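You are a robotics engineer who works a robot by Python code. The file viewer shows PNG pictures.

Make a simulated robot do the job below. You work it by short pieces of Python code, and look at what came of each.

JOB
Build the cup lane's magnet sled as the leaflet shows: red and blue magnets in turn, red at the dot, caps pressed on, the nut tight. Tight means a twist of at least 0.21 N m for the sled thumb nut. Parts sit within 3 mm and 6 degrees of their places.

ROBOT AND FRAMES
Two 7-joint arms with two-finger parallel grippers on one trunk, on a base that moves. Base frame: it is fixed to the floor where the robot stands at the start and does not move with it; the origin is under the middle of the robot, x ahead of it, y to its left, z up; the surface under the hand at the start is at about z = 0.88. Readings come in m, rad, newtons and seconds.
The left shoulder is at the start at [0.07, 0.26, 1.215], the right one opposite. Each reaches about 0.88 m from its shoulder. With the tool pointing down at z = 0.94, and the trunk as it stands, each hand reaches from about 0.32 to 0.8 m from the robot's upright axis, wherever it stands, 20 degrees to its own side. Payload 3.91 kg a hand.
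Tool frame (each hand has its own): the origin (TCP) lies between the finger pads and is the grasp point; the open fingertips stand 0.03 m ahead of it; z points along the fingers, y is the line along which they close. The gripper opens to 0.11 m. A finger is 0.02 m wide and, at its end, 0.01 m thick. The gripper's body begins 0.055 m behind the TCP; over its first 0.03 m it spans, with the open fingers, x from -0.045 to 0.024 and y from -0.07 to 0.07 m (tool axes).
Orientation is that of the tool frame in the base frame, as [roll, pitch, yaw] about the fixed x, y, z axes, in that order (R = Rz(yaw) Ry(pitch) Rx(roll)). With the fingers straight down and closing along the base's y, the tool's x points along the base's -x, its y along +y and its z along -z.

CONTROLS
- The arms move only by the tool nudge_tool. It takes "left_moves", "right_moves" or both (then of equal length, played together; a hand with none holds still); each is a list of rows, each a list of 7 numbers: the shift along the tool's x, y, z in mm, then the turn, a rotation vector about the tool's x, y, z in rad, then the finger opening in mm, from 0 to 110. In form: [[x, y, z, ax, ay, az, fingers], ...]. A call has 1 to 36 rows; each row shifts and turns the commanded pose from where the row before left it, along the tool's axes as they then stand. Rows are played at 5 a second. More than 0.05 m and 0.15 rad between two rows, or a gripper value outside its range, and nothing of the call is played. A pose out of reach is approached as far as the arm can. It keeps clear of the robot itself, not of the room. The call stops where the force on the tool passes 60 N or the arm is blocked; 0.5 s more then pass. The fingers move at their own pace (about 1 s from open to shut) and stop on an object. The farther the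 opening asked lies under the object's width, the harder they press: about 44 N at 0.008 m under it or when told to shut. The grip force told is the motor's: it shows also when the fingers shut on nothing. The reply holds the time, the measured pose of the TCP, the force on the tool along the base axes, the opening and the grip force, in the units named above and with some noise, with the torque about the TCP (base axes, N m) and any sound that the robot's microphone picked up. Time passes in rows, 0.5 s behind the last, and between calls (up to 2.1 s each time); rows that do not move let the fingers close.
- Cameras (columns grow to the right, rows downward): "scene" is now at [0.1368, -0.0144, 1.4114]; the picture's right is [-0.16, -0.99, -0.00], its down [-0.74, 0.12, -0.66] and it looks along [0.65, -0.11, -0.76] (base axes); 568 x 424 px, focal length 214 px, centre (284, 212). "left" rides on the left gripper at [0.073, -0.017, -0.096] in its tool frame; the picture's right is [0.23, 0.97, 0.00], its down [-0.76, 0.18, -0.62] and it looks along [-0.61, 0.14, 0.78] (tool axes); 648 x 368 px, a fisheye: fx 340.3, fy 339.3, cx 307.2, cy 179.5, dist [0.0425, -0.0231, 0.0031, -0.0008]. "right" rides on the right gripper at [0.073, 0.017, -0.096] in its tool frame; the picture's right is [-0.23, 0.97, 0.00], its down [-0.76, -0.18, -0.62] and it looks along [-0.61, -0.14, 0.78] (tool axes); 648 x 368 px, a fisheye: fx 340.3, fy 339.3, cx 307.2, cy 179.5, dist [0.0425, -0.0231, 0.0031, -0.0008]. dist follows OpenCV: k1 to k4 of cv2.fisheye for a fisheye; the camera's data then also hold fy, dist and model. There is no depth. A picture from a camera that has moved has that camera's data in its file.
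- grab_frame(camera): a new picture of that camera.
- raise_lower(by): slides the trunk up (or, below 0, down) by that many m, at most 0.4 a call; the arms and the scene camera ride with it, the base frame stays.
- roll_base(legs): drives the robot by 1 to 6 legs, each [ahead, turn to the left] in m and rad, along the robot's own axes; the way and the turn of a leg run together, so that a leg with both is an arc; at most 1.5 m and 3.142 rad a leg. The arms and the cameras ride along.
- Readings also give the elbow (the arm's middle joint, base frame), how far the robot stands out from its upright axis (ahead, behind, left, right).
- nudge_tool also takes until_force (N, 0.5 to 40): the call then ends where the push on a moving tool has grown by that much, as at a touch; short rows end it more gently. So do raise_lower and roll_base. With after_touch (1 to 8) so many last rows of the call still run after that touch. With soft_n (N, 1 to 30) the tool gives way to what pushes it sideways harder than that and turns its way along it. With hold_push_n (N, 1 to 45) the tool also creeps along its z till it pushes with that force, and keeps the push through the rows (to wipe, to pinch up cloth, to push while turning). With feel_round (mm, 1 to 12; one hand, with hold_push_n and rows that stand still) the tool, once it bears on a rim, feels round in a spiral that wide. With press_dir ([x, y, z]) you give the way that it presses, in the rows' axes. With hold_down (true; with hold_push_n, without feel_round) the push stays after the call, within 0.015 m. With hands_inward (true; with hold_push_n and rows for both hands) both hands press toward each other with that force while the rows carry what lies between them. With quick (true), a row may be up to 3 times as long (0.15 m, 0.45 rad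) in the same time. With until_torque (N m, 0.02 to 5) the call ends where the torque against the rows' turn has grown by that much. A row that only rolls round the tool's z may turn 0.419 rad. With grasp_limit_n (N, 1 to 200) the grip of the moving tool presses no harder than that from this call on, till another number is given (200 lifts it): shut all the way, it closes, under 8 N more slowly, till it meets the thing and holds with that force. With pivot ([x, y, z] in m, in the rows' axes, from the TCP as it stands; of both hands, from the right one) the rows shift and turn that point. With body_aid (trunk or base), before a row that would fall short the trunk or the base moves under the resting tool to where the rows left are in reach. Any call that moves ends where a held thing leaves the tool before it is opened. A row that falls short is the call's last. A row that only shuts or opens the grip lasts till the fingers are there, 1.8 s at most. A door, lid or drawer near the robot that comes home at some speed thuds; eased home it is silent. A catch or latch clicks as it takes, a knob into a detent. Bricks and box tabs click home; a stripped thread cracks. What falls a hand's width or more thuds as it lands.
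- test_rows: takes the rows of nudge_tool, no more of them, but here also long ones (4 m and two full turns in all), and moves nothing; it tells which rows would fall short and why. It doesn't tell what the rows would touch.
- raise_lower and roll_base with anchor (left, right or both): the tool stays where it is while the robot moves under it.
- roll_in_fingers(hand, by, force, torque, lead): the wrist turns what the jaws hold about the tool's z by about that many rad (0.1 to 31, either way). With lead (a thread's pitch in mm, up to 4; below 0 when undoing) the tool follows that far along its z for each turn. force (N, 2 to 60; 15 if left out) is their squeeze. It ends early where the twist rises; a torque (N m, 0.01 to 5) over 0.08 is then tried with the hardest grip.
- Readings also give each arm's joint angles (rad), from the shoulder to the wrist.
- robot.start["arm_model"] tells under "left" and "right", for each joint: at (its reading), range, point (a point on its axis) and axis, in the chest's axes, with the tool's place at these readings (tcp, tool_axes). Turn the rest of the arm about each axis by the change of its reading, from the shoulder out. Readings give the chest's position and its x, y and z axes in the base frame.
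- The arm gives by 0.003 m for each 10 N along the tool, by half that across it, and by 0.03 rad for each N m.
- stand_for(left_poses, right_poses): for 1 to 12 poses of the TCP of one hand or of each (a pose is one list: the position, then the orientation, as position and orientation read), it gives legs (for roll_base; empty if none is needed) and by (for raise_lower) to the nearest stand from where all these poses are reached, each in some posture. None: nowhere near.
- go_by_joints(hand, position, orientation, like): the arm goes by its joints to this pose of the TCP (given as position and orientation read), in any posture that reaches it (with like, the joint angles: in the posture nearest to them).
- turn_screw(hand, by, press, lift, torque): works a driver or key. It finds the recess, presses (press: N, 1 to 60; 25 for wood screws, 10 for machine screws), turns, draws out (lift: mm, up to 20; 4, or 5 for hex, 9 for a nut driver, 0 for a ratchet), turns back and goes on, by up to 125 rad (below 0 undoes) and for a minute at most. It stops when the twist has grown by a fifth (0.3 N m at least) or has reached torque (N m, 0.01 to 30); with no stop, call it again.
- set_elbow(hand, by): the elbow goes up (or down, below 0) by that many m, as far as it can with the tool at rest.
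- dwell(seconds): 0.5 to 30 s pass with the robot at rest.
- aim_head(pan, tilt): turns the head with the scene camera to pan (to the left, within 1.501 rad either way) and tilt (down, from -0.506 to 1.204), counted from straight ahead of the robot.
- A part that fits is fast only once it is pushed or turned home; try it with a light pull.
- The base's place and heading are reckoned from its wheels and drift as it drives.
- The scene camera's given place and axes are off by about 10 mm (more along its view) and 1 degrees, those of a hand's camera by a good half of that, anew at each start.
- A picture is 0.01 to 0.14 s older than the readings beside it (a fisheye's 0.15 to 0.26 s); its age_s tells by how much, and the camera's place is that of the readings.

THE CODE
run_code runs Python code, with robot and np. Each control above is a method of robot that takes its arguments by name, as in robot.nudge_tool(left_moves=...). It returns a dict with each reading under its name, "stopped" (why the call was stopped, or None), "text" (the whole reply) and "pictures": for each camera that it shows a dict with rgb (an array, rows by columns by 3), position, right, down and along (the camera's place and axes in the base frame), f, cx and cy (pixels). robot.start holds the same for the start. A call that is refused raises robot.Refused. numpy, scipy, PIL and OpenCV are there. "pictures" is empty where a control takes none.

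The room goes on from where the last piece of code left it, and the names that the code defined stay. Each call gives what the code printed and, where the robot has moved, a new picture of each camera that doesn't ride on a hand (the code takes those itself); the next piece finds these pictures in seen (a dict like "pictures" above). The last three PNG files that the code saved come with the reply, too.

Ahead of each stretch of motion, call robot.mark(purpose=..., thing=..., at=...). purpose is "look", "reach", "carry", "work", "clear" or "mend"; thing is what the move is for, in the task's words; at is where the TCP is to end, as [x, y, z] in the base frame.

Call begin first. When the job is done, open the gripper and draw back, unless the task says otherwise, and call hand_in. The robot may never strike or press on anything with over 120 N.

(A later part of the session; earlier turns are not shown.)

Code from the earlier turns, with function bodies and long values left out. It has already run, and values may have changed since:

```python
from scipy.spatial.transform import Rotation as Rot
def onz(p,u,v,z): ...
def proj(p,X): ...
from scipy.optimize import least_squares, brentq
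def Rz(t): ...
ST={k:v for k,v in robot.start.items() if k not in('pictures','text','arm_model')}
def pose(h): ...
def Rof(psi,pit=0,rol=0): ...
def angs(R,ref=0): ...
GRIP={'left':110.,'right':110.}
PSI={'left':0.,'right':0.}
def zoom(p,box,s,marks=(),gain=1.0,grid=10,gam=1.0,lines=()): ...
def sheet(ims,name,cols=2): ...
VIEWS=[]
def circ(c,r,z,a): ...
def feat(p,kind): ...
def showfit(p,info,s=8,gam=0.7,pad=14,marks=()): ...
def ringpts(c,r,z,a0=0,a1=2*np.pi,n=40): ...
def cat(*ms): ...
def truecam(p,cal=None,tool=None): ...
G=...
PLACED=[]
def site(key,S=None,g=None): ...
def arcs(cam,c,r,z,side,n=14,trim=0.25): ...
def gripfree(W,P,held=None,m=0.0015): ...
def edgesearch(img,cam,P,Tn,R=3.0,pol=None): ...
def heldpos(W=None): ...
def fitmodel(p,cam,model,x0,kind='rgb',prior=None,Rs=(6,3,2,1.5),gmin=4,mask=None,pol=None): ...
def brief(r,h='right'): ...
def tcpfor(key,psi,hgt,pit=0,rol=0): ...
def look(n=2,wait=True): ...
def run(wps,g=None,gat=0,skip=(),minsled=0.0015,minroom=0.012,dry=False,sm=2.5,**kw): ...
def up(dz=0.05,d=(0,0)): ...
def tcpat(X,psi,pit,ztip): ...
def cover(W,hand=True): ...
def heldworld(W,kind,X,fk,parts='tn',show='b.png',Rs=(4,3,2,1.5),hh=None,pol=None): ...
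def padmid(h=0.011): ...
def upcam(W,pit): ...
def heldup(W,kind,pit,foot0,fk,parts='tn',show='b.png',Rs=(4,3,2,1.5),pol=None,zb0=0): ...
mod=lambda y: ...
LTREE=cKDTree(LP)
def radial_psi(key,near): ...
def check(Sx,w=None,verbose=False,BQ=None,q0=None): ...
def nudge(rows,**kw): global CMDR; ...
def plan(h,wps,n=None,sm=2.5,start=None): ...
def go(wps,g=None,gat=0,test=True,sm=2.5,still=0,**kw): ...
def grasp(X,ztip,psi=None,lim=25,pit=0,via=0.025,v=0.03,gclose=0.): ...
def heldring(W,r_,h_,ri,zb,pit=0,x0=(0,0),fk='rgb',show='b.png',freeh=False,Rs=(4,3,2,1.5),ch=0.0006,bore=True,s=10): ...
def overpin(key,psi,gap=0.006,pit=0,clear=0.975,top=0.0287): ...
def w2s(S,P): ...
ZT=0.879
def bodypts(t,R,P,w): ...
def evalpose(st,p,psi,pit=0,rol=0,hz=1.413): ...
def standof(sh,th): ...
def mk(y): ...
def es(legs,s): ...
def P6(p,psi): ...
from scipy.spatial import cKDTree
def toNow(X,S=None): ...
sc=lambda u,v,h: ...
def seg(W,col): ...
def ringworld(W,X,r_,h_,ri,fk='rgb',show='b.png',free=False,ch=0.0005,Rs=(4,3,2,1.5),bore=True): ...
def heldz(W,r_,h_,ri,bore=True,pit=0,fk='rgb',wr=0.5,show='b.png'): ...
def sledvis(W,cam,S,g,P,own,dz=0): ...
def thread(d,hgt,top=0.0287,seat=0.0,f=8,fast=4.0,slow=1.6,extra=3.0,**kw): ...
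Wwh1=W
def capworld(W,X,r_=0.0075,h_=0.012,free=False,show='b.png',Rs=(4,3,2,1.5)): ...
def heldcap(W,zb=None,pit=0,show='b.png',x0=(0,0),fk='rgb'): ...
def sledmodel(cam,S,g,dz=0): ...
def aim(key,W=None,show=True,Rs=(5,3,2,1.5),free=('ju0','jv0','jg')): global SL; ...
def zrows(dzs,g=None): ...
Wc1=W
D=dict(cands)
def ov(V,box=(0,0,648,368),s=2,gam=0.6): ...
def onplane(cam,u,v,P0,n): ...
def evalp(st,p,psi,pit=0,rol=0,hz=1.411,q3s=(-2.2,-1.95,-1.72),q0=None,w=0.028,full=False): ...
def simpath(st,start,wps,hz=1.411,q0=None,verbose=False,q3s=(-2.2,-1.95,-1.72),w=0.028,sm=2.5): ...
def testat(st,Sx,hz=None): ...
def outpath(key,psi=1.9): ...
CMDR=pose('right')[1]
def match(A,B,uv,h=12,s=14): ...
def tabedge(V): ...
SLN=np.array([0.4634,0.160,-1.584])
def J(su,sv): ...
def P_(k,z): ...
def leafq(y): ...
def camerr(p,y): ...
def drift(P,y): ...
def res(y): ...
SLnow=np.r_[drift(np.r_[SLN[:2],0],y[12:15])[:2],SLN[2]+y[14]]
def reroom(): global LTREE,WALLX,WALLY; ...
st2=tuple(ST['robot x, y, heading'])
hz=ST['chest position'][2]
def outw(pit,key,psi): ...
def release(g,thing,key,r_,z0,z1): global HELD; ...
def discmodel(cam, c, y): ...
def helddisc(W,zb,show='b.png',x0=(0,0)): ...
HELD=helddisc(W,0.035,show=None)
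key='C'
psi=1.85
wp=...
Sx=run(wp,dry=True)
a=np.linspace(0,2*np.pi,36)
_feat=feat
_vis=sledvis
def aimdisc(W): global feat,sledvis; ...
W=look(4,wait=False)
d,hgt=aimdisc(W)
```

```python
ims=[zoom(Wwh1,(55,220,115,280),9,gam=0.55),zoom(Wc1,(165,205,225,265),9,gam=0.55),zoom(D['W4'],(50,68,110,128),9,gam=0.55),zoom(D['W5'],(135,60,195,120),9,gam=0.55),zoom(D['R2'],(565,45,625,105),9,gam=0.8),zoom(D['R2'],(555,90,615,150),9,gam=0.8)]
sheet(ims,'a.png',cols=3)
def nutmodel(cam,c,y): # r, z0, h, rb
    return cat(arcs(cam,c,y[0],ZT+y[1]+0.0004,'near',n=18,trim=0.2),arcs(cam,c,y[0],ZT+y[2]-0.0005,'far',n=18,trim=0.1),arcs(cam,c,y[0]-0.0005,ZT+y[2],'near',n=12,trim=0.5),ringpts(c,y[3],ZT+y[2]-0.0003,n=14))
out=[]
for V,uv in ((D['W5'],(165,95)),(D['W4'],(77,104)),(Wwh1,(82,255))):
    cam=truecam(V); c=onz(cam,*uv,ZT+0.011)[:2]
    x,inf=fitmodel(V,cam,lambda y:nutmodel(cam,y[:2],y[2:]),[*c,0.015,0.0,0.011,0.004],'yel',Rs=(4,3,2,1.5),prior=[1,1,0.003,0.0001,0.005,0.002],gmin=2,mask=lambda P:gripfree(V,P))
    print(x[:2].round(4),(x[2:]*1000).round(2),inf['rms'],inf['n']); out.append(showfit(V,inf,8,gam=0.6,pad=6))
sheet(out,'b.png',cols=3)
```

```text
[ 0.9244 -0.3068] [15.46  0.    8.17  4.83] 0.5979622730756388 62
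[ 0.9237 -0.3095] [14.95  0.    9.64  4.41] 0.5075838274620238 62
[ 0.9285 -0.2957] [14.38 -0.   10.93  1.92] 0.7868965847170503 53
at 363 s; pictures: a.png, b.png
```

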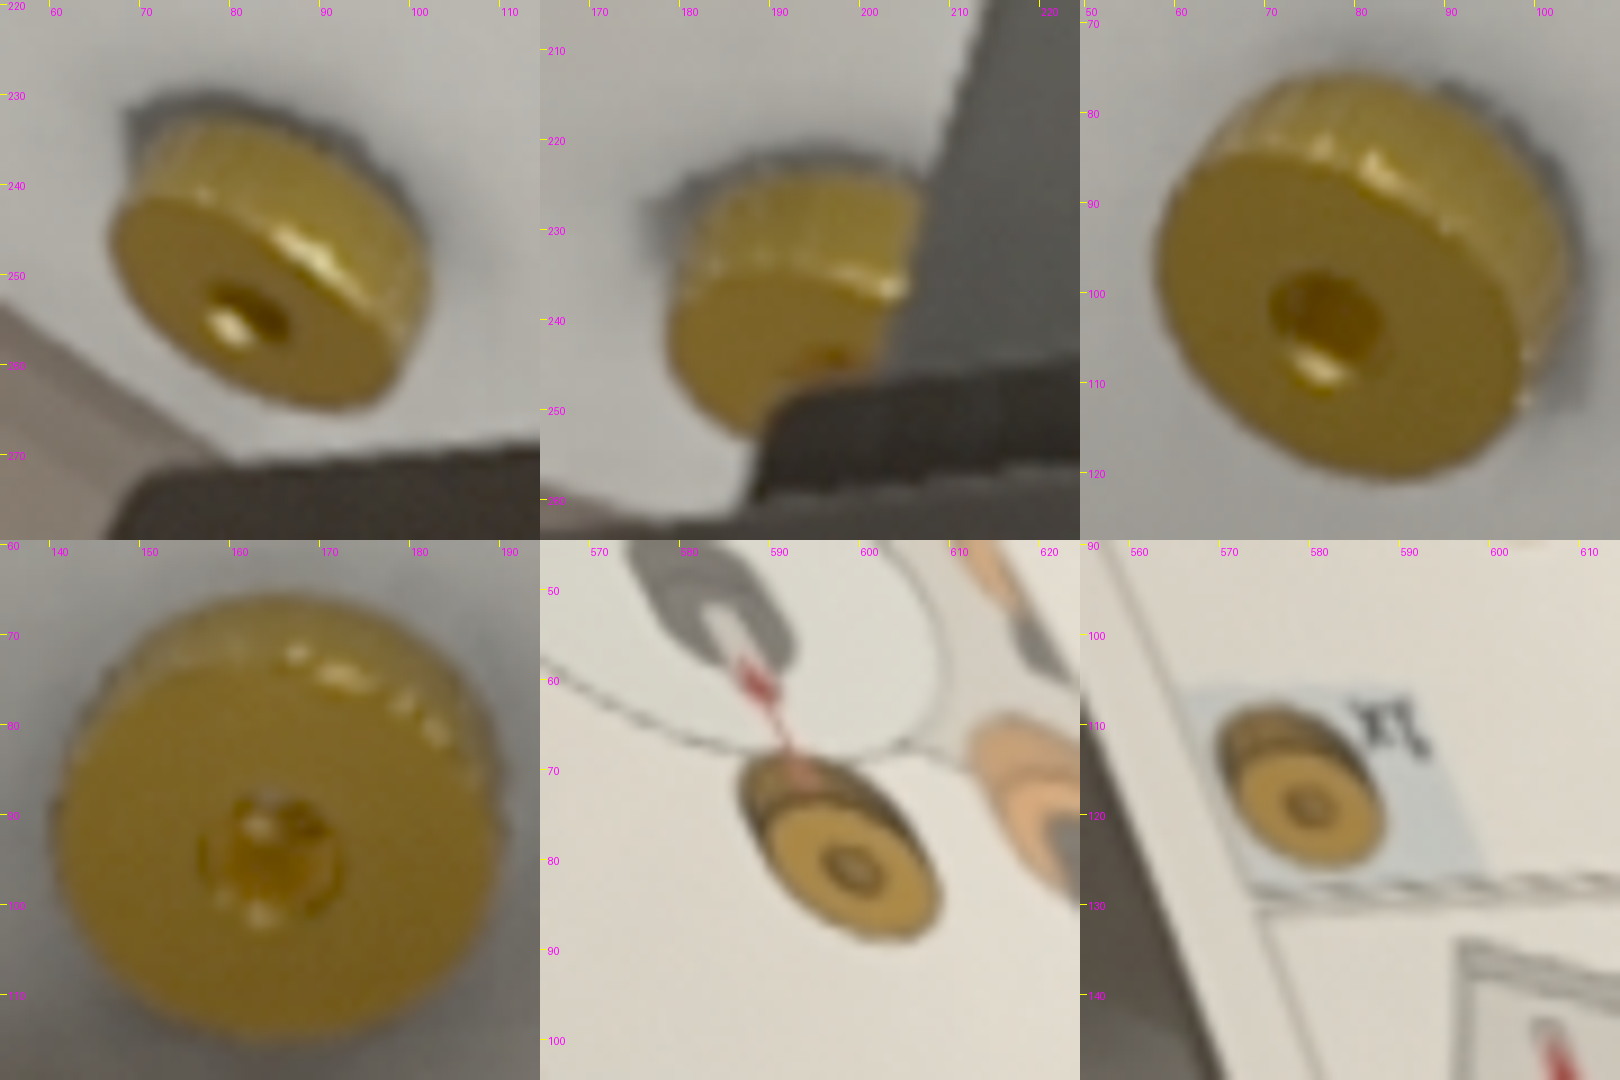

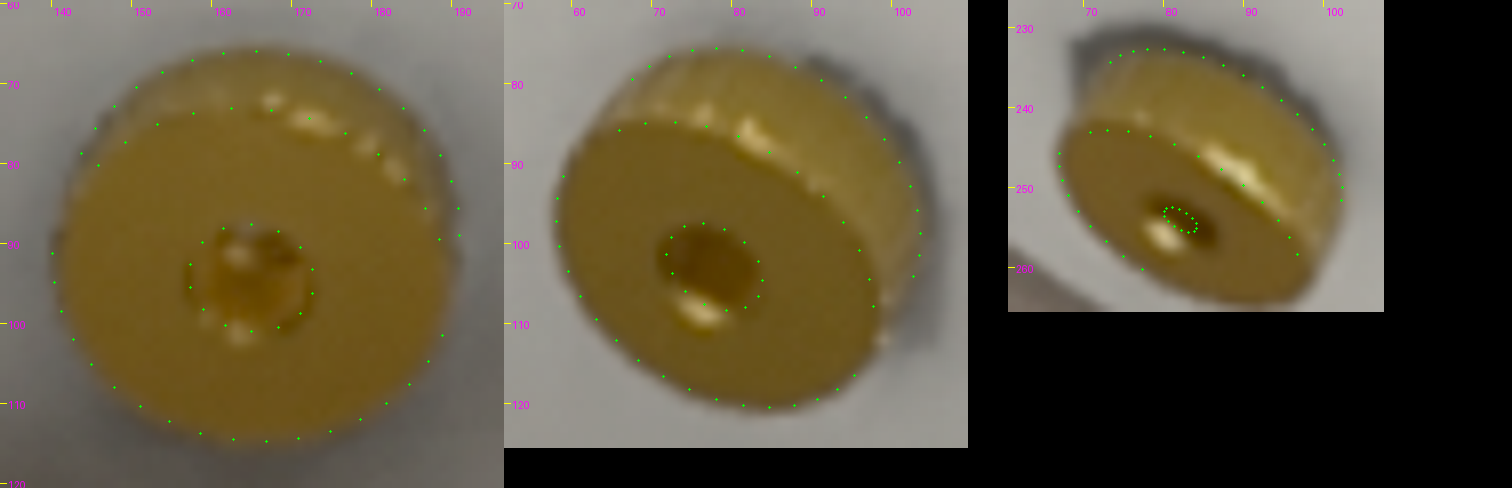

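```python
X=np.array([0.9203,-0.3035]); psi,pit=0.0,-0.04
wp=[dict(p=[0.572,0.08,0.98],psi=1.75),dict(p=[0.603,-0.05,0.962],psi=1.5),dict(p=[0.595,-0.2,0.958],psi=1.15),dict(p=[0.68,-0.283,0.958],psi=0.7),dict(p=[0.86,-0.303,0.952],psi=0.1,pit=pit),dict(p=tcpat(X,psi,pit,0.034),psi=psi,pit=pit,v=0.025)]
Sx=simpath(st2,(pose('right')[0],PSI['right'],0),up(0.04)+wp,hz=hz,q0=np.array(ST['right_joint angles']),q3s=(-2.2,-1.95,-1.7),w=0.044)
release(44,'disc','C',0.044,0.016,0.019); PLACED.append(('C',0.012,0.019,0.0287))
robot.mark(purpose='reach',thing='thumb nut',at=list(map(float,tcpat(X,psi,pit,0.005))))
r=run(up(0.04)+wp,skip=('C',),minroom=0.015)
W=look(4); Wn=W; zoom(W,(265,45,370,135),10,gam=0.6).save('a.png')
```

```text
{'grip': (0.026, 12), 'wx': (0.021, 24)} q7 1.32 2.63 q4 2.43 ik 0.0 rows 25
[363.3] p [0.4618 0.1541 0.9436] ang [ 1.8486  0.004  -0.0046] F [0.0, -0.1, -0.7] T [0.01, 0.02, 0.01] w 0.0446 gf 0.2 elb [0.6909, 0.1563, 1.2764] q [1.26, 0.01, -2.27, 2.28, -1.22, -0.68, 2.54]
clearance {'leaf': (0.021, 'finger', 11), 'wy': (0.105, 'elbow', 15), 'wx': (0.021, 'wrist', 24)} q7 1.33 2.61 ik 0.0 rows 25
sled clearance (0.0049, 'r5', 0.0)
[368.6] p [ 0.9219 -0.3003  0.9431] ang [ 0.0016 -0.039  -0.0006] F [-0.3, 0.7, -0.3] T [0.01, -0.03, 0.01] w 0.0446 gf 0.0 elb [0.7071, -0.2597, 1.3393] q [1.2, 1.19, -2.01, 0.84, -0.8, 0.36, 1.97]
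at 369 s; pictures: scene, a.png
```

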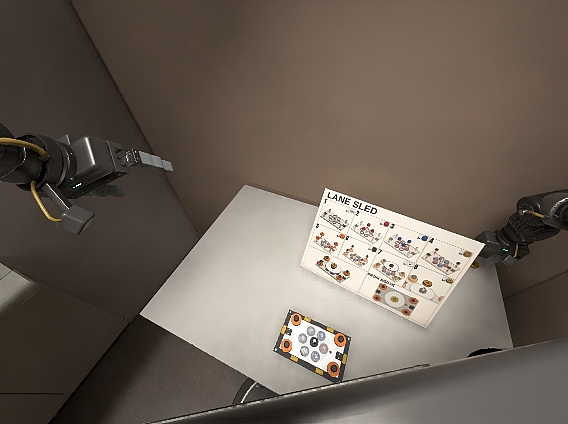

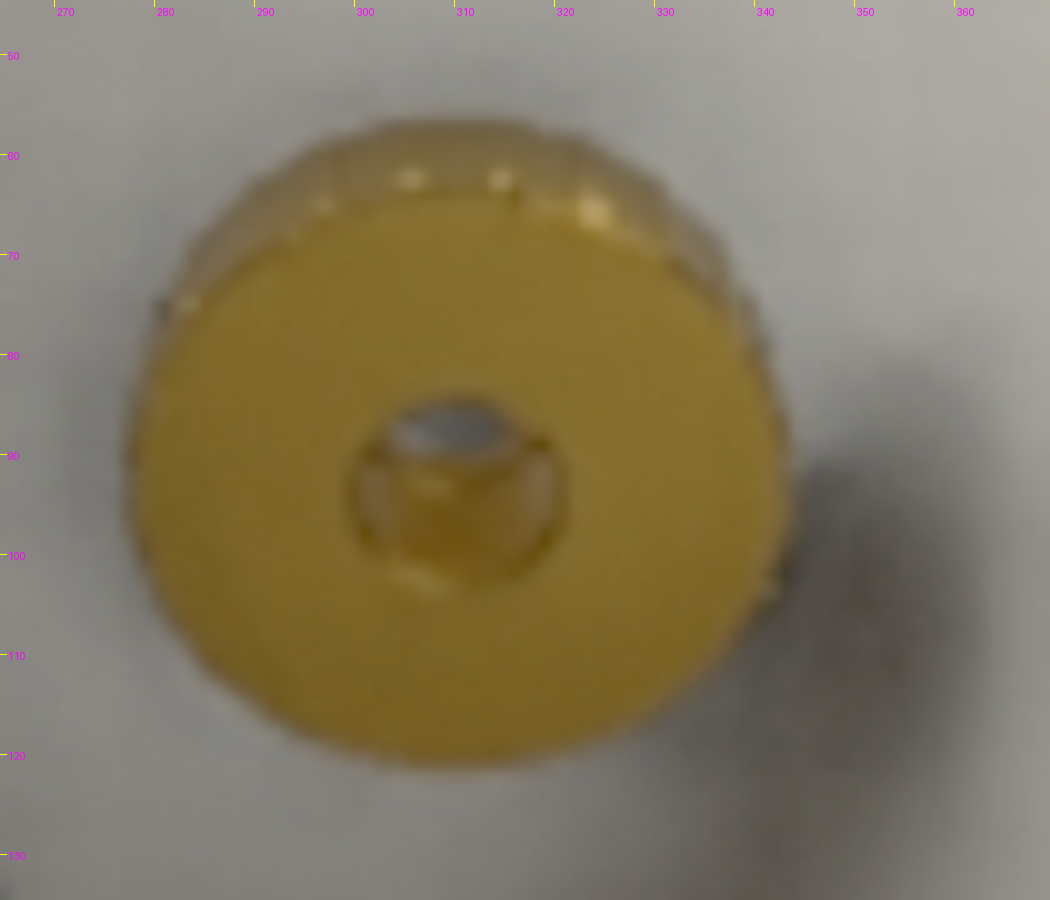

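```python
def nutm(cam,c,z,y): # r, z0, h, rb
    return cat(arcs(cam,c,y[0],z+y[1]+0.0004,'near',n=18,trim=0.45),arcs(cam,c,y[0],z+y[2]-0.0005,'far',n=18,trim=0.3),arcs(cam,c,y[0]-0.0007,z+y[2],'near',n=12,trim=0.6),arcs(cam,c,y[3],z+y[2]-0.0005,'near',n=8,trim=0.85),arcs(cam,c,y[3],z+0.0005,'far',n=8,trim=0.85),arcs(cam,c,y[3]+0.0005,z+y[2],'far',n=10,trim=0.1))
cam=truecam(W); c=onz(cam,310.3,93.7,ZT+0.013)[:2]
x,inf=fitmodel(W,cam,lambda y:nutm(cam,y[:2],ZT,y[2:]),[*c,0.015,0.003,0.013,0.0042],'rgb',Rs=(3,2,1.5),prior=[1,1,0.003,0.004,0.005,0.001],gmin=2,mask=lambda P:gripfree(W,P))
print(x[:2].round(4),(x[2:]*1000).round(2),inf['rms'],inf['n']); showfit(W,inf,10,gam=0.6,pad=6).save('a.png'); NUT=x[2:].copy(); X=x[:2]
assert np.linalg.norm(X-[0.9203,-0.3035])<0.006
r=grasp(X,0.0042,pit=pit,via=0.018,lim=30)
W=look(4,wait=False); Wnb=W; print((pose('right')[0][2]-ZT)/np.cos(pit))
def heldnut(W,zb,pit,show='b.png',x0=(0,0)):
    cam=upcam(W,pit); Rr=Rof(0,pit); f=Rr@np.r_[x0,zb]; V=dict(W); V['rp']=(np.zeros(3),Rr)
    x,inf=fitmodel(W,cam,lambda y:nutm(cam,y[:2],f[2],y[2:]),[f[0],f[1],*NUT],'rgb',Rs=(4,3,2,1.5),prior=[1,1,0.001,0.0003,0.0003,0.0003],gmin=2,mask=lambda P:gripfree(V,P,m=0.0005))
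    g=Rr.T@np.r_[x[:2],f[2]]; print('foot in tool',(g*1000).round(2),(x[2:]*1000).round(2),'rms',round(inf['rms'],2),inf['n'])
    if show: showfit(W,inf,10,gam=0.6,pad=10).save(show)
    return dict(xy=g[:2],zb=g[2],r=0.0152,h=0.013)
for zb in (0.033,0.034,0.035): heldnut(W,zb,pit,show='b.png' if zb==0.034 else None)
```

```text
[ 0.9215 -0.303 ] [15.28  5.63 13.23  4.53] 0.5045317728136427 74
clearance {'leaf': (0.093, 'fore', 3), 'wy': (0.2, 'grip', 1), 'wx': (0.019, 'wrist', 0)} q7 1.91 2.1 ik 0.0 rows 4
[371.8] p [ 0.9206 -0.3038  0.9142] ang [ 0.0036 -0.038   0.0006] F [-0.7, -0.3, 0.5] T [-0.05, 0.0, -0.03] w 0.0293 gf 26.4 elb [0.7082, -0.2468, 1.3118] q [1.09, 1.13, -2.0, 0.74, -0.73, 0.42, 1.98]
0.03522817878555645
foot in tool [ 1.19  0.07 32.95] [15.2   6.11 13.53  3.98] rms 0.5 70
foot in tool [ 0.65 -0.02 33.97] [15.32  6.13 13.62  4.01] rms 0.51 70
foot in tool [ 0.11 -0.1  35.  ] [15.44  6.15 13.71  4.05] rms 0.51 70
at 372 s; pictures: scene, a.png, b.png
```

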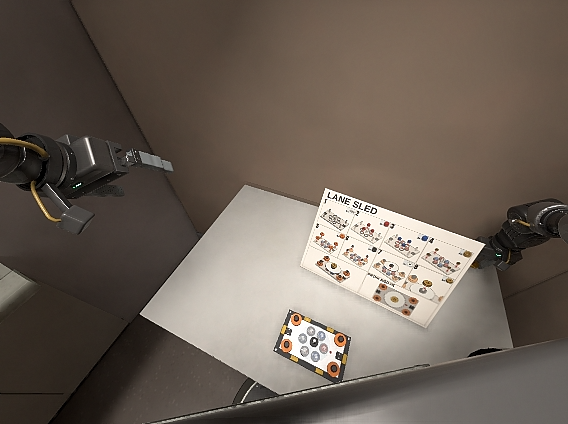

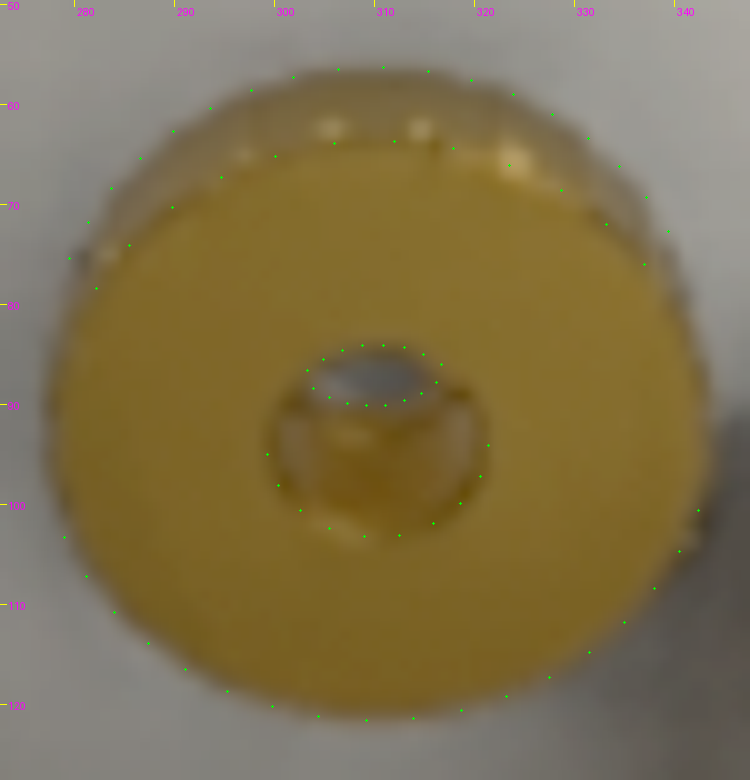

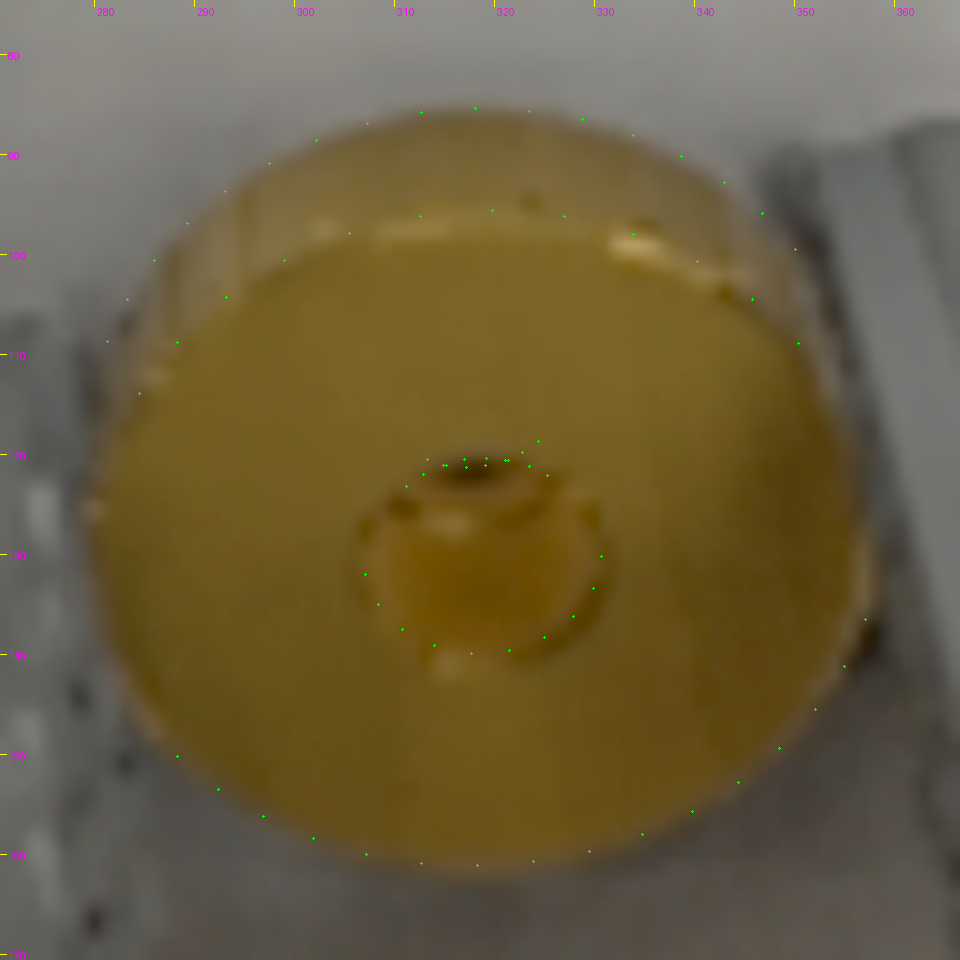

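```python
def nuts(cam,c,z,y): return cat(arcs(cam,c,y[0],z+y[1]+0.0004,'near',n=22,trim=0.3),arcs(cam,c,y[0],z+y[2]-0.0005,'far',n=22,trim=0.2))
SLF=np.array([0.464,0.153,-1.590])
def fr(Sfrom): return lambda c:(c-SLnow[:2])@Rz(Sfrom[2]-SLnow[2])[:2,:2].T+Sfrom[:2]
VV=[(D['W5'],fr(SLF),0.0015),(D['W4'],fr(SLF),0.0015),(Wwh1,fr(SLN),0.002),(Wc1,fr(SLN),0.002),(Wn,lambda c:c,0.001),(Wnb,lambda c:c,0.001)]
cams=[truecam(V) for V,_,_ in VV]; nv=len(VV)
xx=np.r_[0.921,-0.303,0.0152,0.004,0.0135,np.zeros(3*nv)]
def mk(y,i): return nuts(cams[i],VV[i][1](y[:2])+y[5+3*i:7+3*i],ZT+y[7+3*i],y[2:5])
for R_ in (5,3,2,1.5):
    dat=[]
    for i,(V,_,_) in enumerate(VV):
        P,Tn=mk(xx,i); e_,nn,gr=edgesearch(feat(V,'yel'),cams[i],P,Tn,R_,-1); dat.append((e_,nn,(gr>5)&gripfree(V,P,m=0.001)))
    def f(y): return np.r_[np.concatenate([(((proj(cams[i],mk(y,i)[0])-dat[i][0])*dat[i][1]).sum(1))[dat[i][2]] for i in range(nv)]),np.concatenate([y[5+3*i:8+3*i]/np.array([VV[i][2],VV[i][2],0.001])*0.6 for i in range(nv)])]
    s=least_squares(f,xx,x_scale=0.001,loss='soft_l1',f_scale=0.5); xx=s.x
print(xx[:2].round(4),(xx[2:5]*1000).round(2),(xx[5:].reshape(-1,3)*1000).round(1).tolist(),np.sqrt(np.diag(np.linalg.inv(s.jac.T@s.jac)))[:5]*600)
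t,R=Wnb['rp']; foot=R.T@(np.r_[xx[:2]+xx[-3:-1],ZT+xx[-1]]-t); print('foot',foot*1000)
sheet([showfit(V,dict(uv=proj(cams[i],mk(xx,i)[0])[dat[i][2]]),7,gam=0.6,pad=6) for i,(V,_,_) in enumerate(VV)],'a.png',cols=3)
```

```text
[ 0.9207 -0.3033] [14.48  4.38 14.38] [[-1.7, 0.0, 0.2], [-0.3, -0.2, -1.3], [-0.5, 0.1, -1.5], [-0.1, 0.3, -0.0], [0.5, 0.6, 0.6], [0.3, -0.6, 2.0]] [1.0263 0.69   0.1654 1.4052 1.4133]
foot [ 0.8614 -0.1227 33.2261]
at 372 s; pictures: a.png
```

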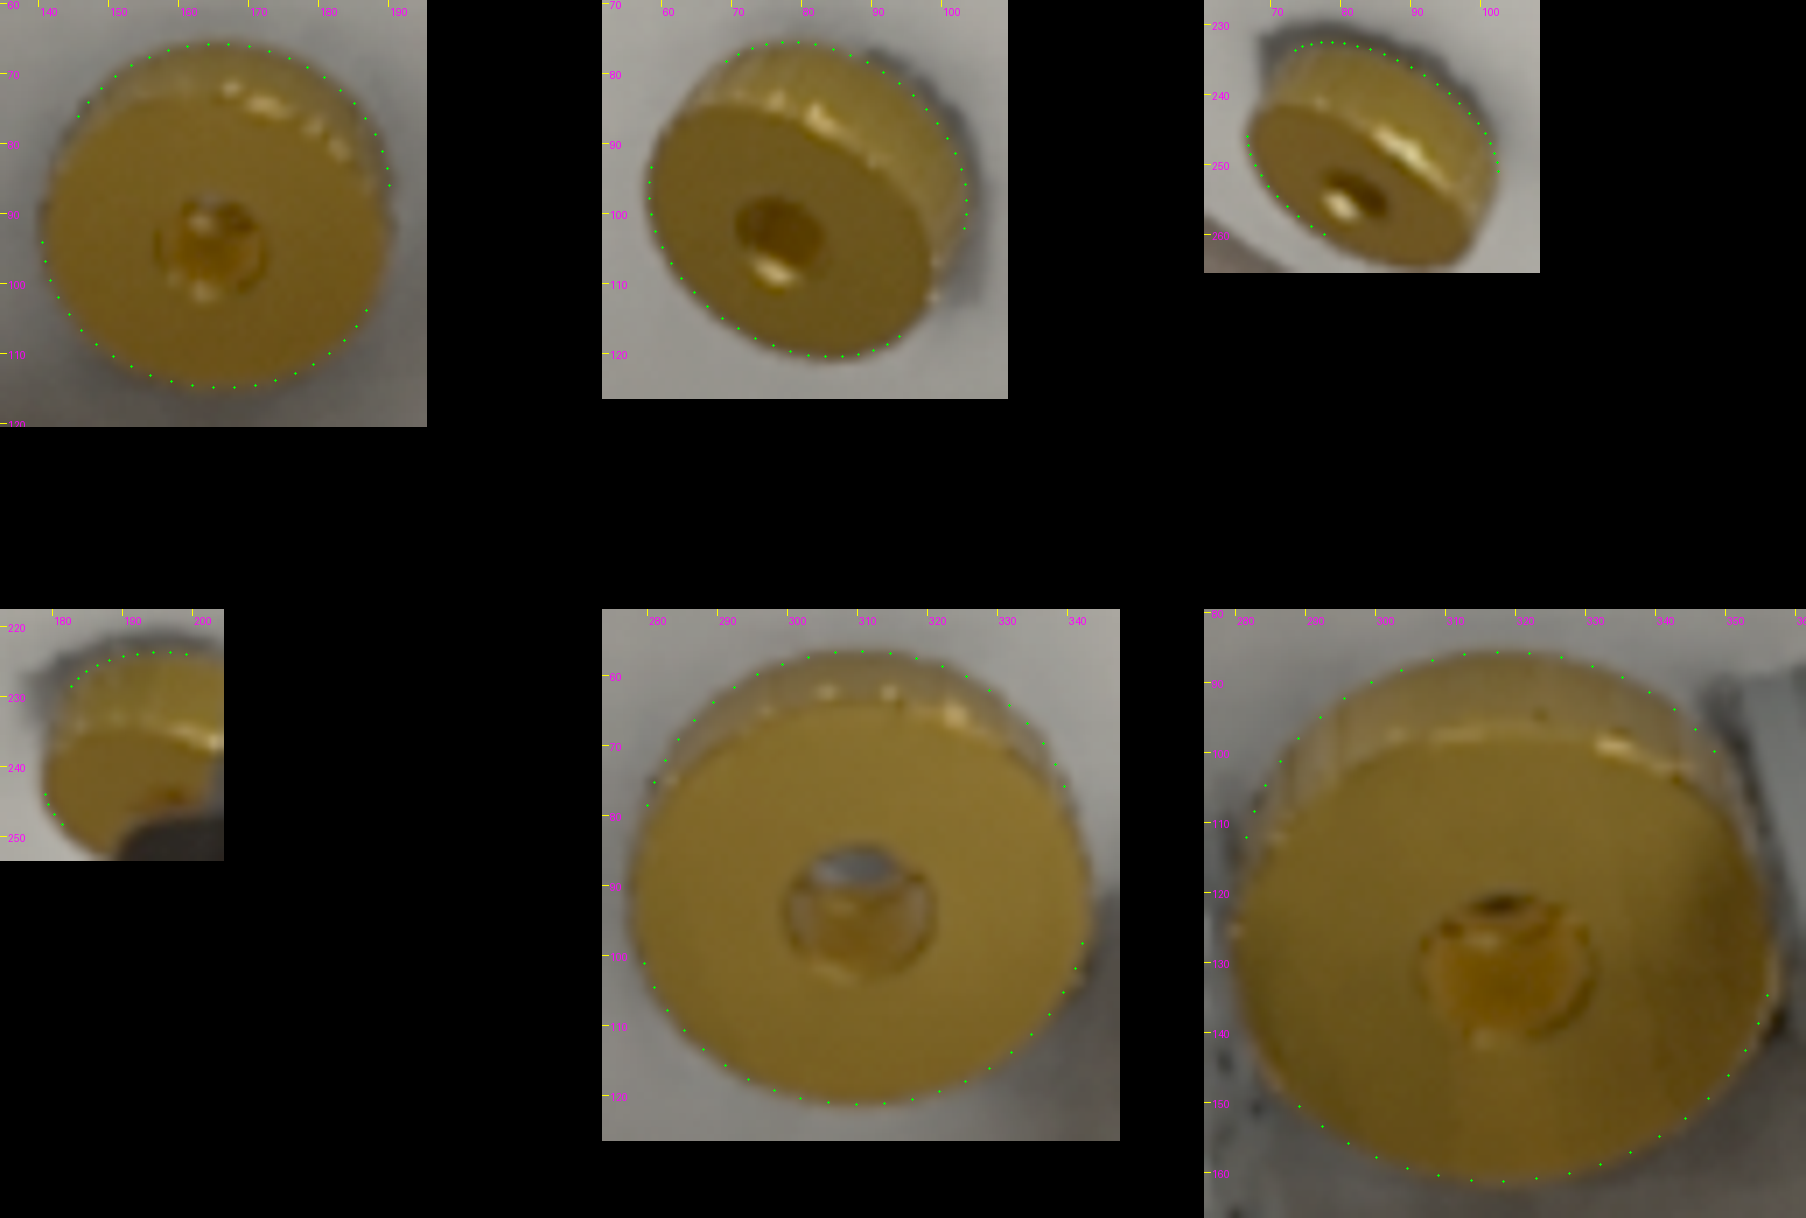

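```python
HELD=dict(xy=np.array([0.00072,-0.00015]),zb=0.0334,r=0.0152,h=0.014); NUT=np.array([0.015,0.004,0.014,0.0043])
key='C'; psi=3.55
wp=up(0.022,(-0.004,0))+[dict(p=[0.86,-0.303,0.95],psi=0.1,pit=pit),dict(p=[0.68,-0.283,0.958],psi=0.7,pit=pit),dict(p=[0.595,-0.2,0.958],psi=1.15,pit=pit),dict(p=[0.6,-0.05,0.962],psi=1.6,pit=pit),dict(p=[0.568,0.08,0.98],psi=2.2,pit=pit,w=0.142)]+overpin('C',psi,gap=0.005,clear=0.983,top=0.0432,pit=pit)
wp[-2]['w']=0.142
Sx=simpath(st2,(pose('right')[0],PSI['right'],pit),wp,hz=hz,q0=np.array(ST['right_joint angles']),q3s=(-2.2,-1.95,-1.7),w=0.03)
robot.mark(purpose='carry',thing='thumb nut',at=list(map(float,tcpfor(key,psi,0.043,pit))))
r=run(wp,minroom=0.015)
W=look(6); Wno=W
def aimnut(W):
    global feat,sledvis
    V=dict(W); V['placed']=[p_ for p_ in W['placed'] if p_[1]<0.04]; cam=truecam(W); a=np.linspace(0,2*np.pi,400)
    rim=cKDTree(np.vstack([proj(cam,circ(site('C'),0.044,G['zp']+z,a)) for z in (0.016,0.019)]))
    feat=lambda p,k:_feat(p,k)*3
    sledvis=lambda W_,cam_,S,g,P,own,dz=0:_vis(W_,cam_,S,g,P,own,dz)&(rim.query(proj(cam_,P))[0]>4)
    try: o=aim('C',V,Rs=(5,3,2,1.5))
    finally: feat=_feat; sledvis=_vis
    W['S']=V['S']; zp=G['zp']+V['S'][3]; a=np.linspace(0,2*np.pi,40)
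    zoom(W,(265,45,370,170),9,gam=0.6,lines=[proj(cam,circ(site('C'),0.004,zp+0.0285,a)),proj(cam,circ(site('C'),0.012,zp+0.0185,a)),proj(cam,circ(site('C'),0.004,zp+0.0428,a))]).save('b.png'); return o
d,hgt=aimnut(W)
```

```text
{'grip': (0.028, 11), 'wx': (0.02, 0)} q7 0.88 2.09 q4 2.43 ik 0.0 rows 31
clearance {'leaf': (0.028, 'finger', 12), 'wy': (0.1, 'elbow', 8), 'wx': (0.02, 'wrist', 0)} q7 0.86 2.09 ik 0.0 rows 31
sled clearance (0.0045, 'C', 31.0)
[378.4] p [0.4605 0.1561 0.9721] ang [ 3.5506 -0.035  -0.0016] F [0.6, 0.9, -0.9] T [0.01, -0.03, -0.01] w 0.0293 gf 26.0 elb [0.6999, 0.1546, 1.2994] q [1.32, 0.02, -2.2, 2.35, -1.24, -0.6, 0.87]
sled [ 0.462   0.1548 -1.589  -0.0002] med 0.19 n 147
jig [0.28, 0.67, 2.04] to go (mm) [ 1.94 -1.1 ] part bottom above plate 46.4
at 379 s; pictures: scene, a.png, b.png
```

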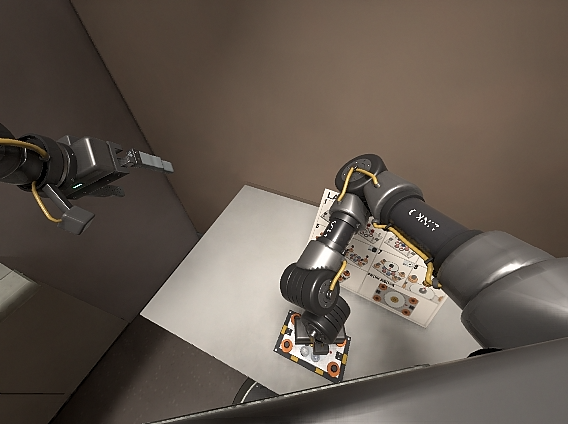

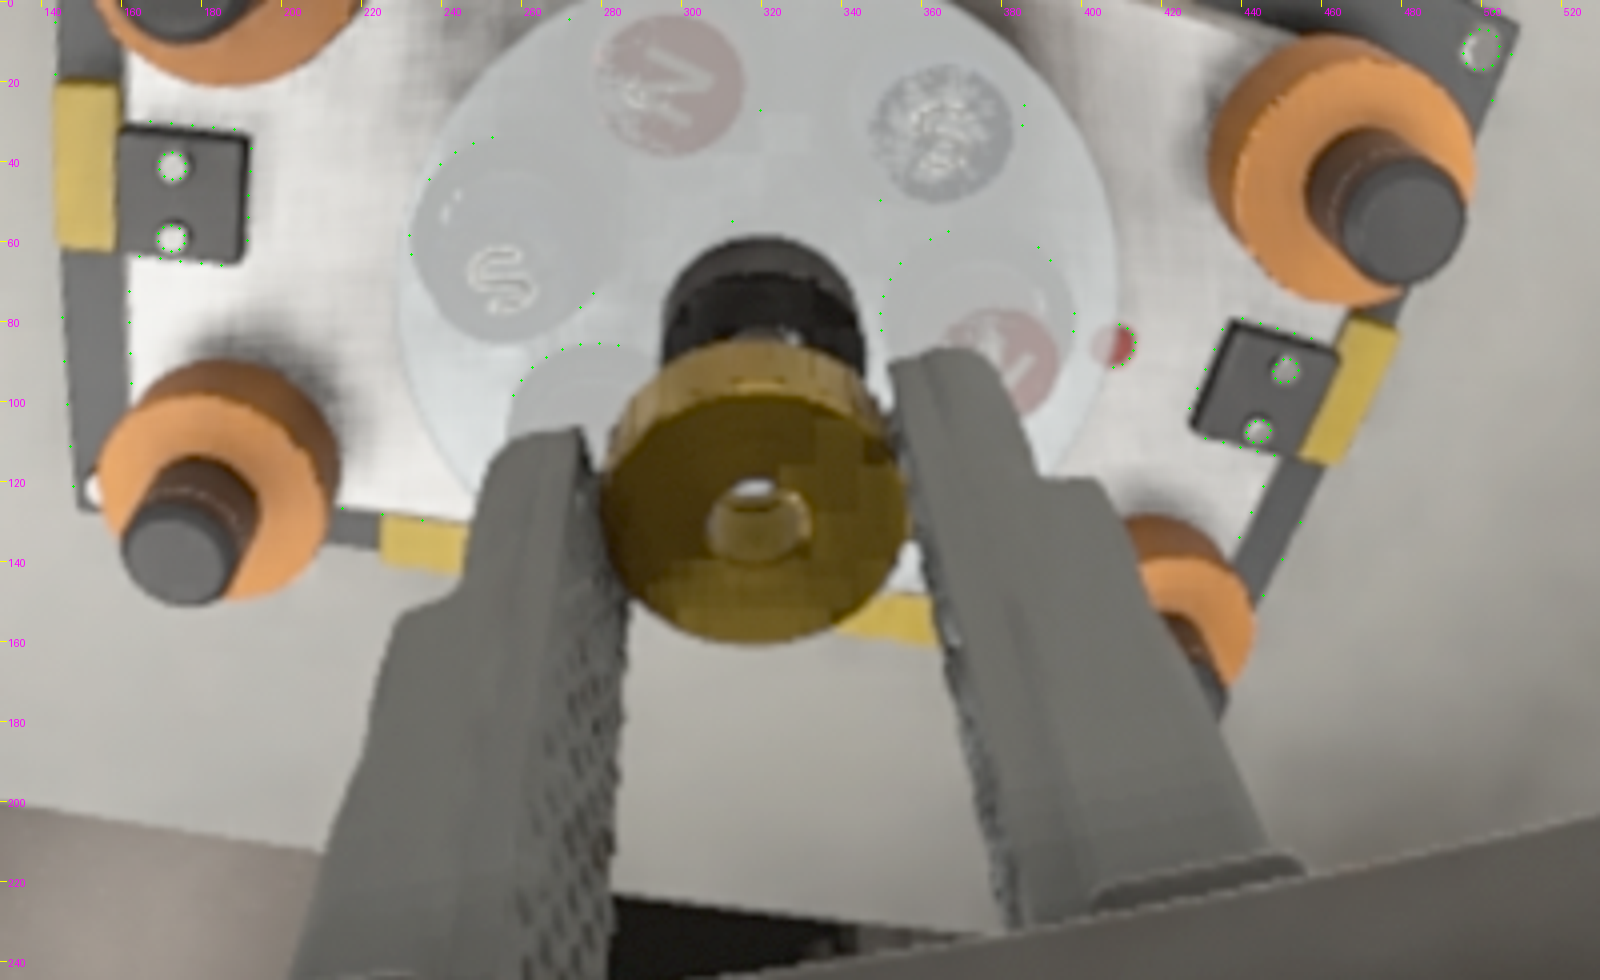

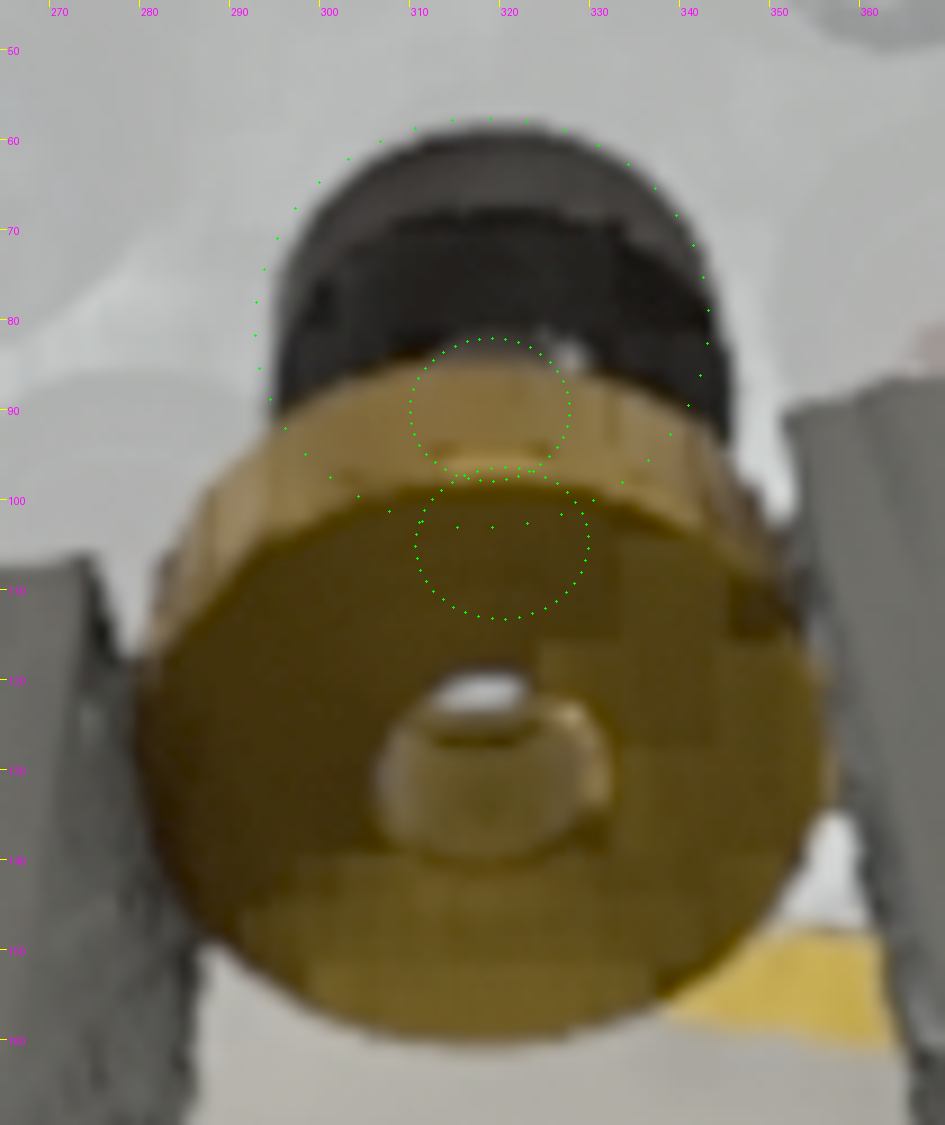

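```python
r=thread(d,hgt,top=0.0432,seat=0.029,f=5,fast=1.6,slow=1.4,extra=2); print('bottom above plate',(heldpos()[2]-G['zp'])*1000)
W=look(6,wait=False); Wn1=W; d,hgt=aimnut(W)
```

```text
[381.4] p [0.4623 0.1555 0.9622] ang [ 3.5496 -0.035  -0.0016] F [0.3, 0.4, 1.4] T [-0.03, 0.0, 0.03] w 0.0293 gf 26.5 elb [0.7023, 0.1465, 1.2896] q [1.29, 0.05, -2.21, 2.32, -1.23, -0.62, 0.82]
   >> stopped in row 10 (right hand): the force on the tool changed by as much as was asked; the commanded pose now lies on the row's line, as far along as the tool got
15 rows
bottom above plate 36.29554164238502
sled [ 0.4608  0.1553 -1.5883  0.0001] med 0.22 n 135
jig [-0.04, 0.47, 1.77] to go (mm) [-1.05 -0.24] part bottom above plate 36.2
at 381 s; pictures: scene, a.png, b.png
```

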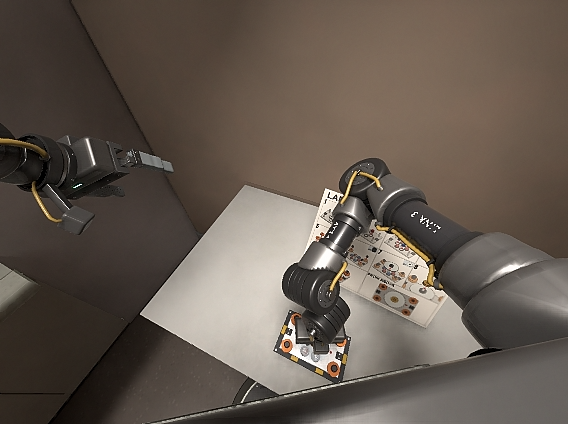

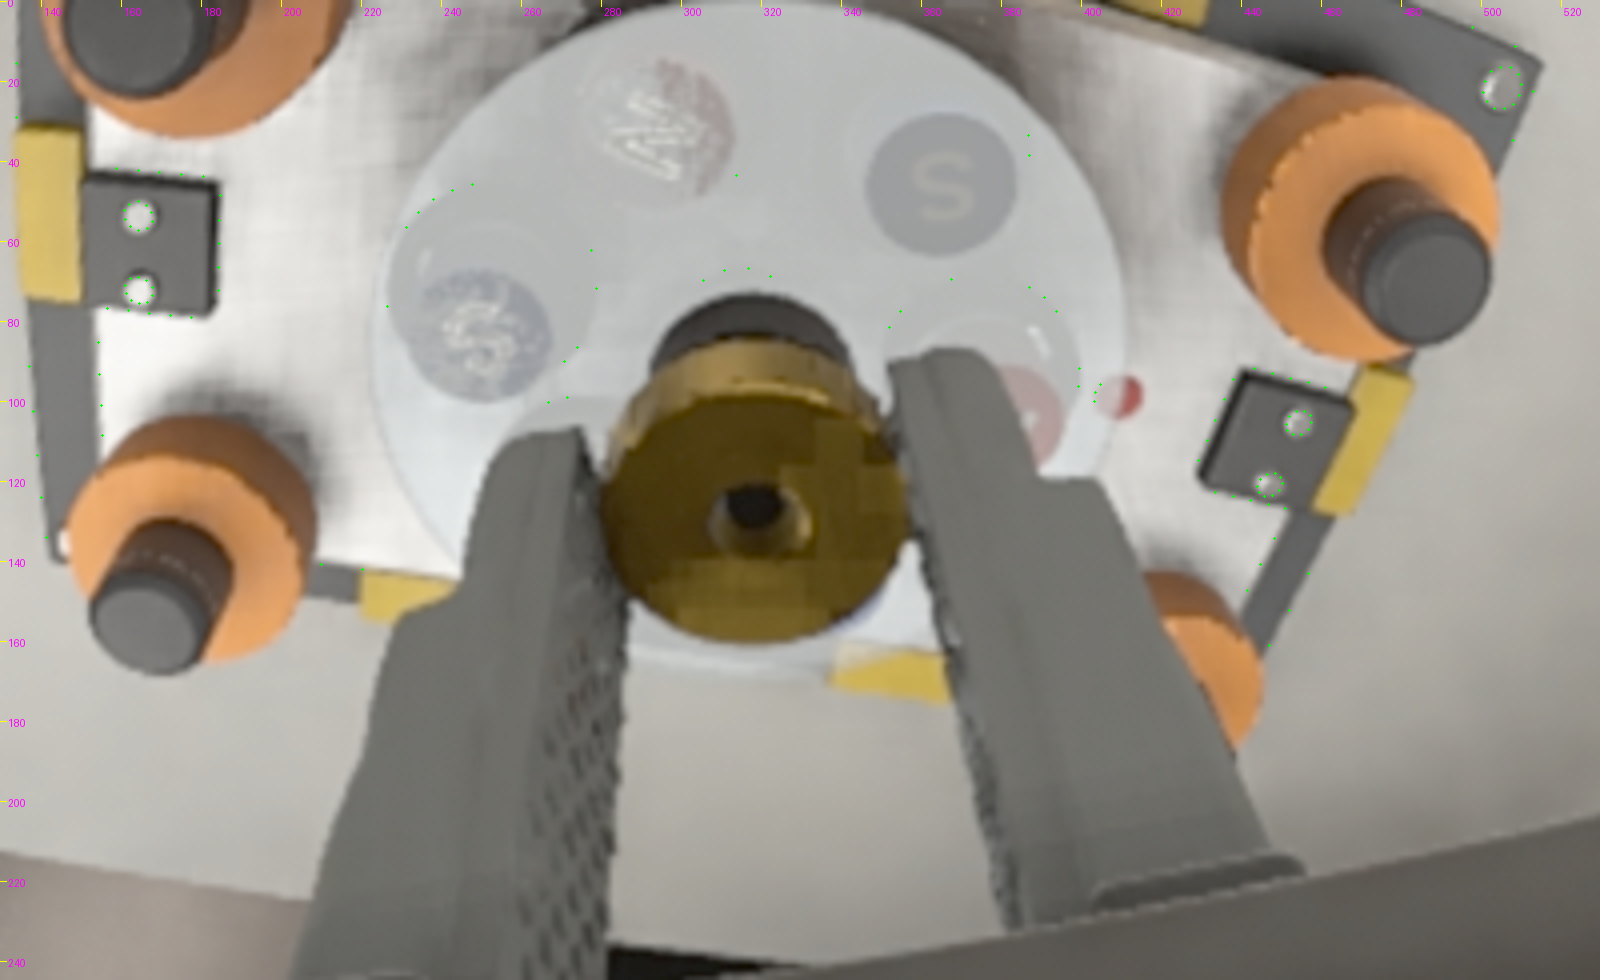

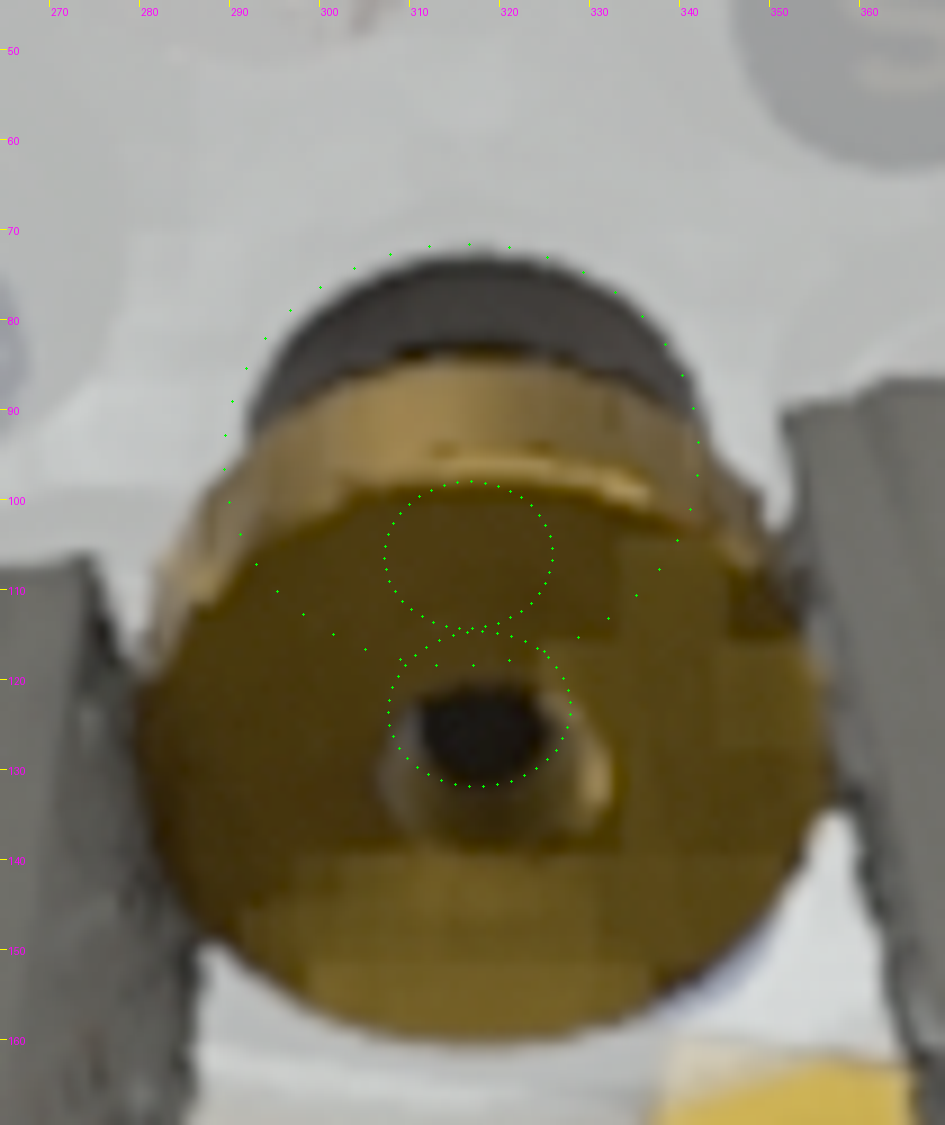

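```python
def turnrows(A,ang,n,g=None,dz=0.0,R0=None):
    t,_=pose('right'); R=CMDR if R0 is None else R0; g=float(GRIP['right'] if g is None else g); rows=[]; A=np.r_[A[:2],t[2]]; p=t.copy()
    for i in range(n):
        Q=Rz(ang/n); pn=A+Q@(p-A)+[0,0,dz/n]; Rn=Q@R
        rows.append([*map(float,R.T@(pn-p)*1000),*map(float,Rot.from_matrix(R.T@Rn).as_rotvec()),g]); p,R=pn,Rn
    return rows
rows=turnrows(site('C'),-1.885,13); print(np.round(rows[0],3)); print(robot.test_rows(right_moves=rows)['text'])
robot.mark(purpose='work',thing='thumb nut',at=[*map(float,site('C')),0.955])
r=nudge(rows,hold_push_n=4,until_torque=0.25); PSI['right']=angs(pose('right')[1],1.7)[0]; brief(r); print(r['text'][-300:])
W=look(6,wait=False); Wn2=W; d,hgt=aimnut(W)
```

```text
[-0.073  0.214  0.003  0.006  0.     0.145  0.   ]
every row is in reach
[384.4] p [0.462  0.1547 0.9617] ang [ 1.6646 -0.036  -0.0004] F [3.0, 1.8, 5.0] T [-0.03, 0.01, 0.02] w 0.0293 gf 26.2 elb [0.6964, 0.1499, 1.2828] q [1.27, 0.02, -2.23, 2.35, -1.28, -0.71, 2.78]
-5.76]
trunk travel left (down, up): [-0.921, 0.019]
robot x, y, heading: [0.2042, 0.1361, 0.56]
stands out: [0.506, 0.284, 0.587, 0.331]
chest position: [0.2042, 0.1346, 1.411]
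chest axes: [[0.8493, 0.5279, -0.0002], [-0.5279, 0.8493, -0.0001], [0.0001, 0.0002, 1.0]]
head pan, tilt: [-0.164, 0.855]
sled [ 0.4621  0.1564 -1.6298 -0.0001] med 0.26 n 114
jig [-0.45, 0.61, 4.99] to go (mm) [0.02 1.2 ] part bottom above plate 35.9
at 384 s; pictures: scene, a.png, b.png
```

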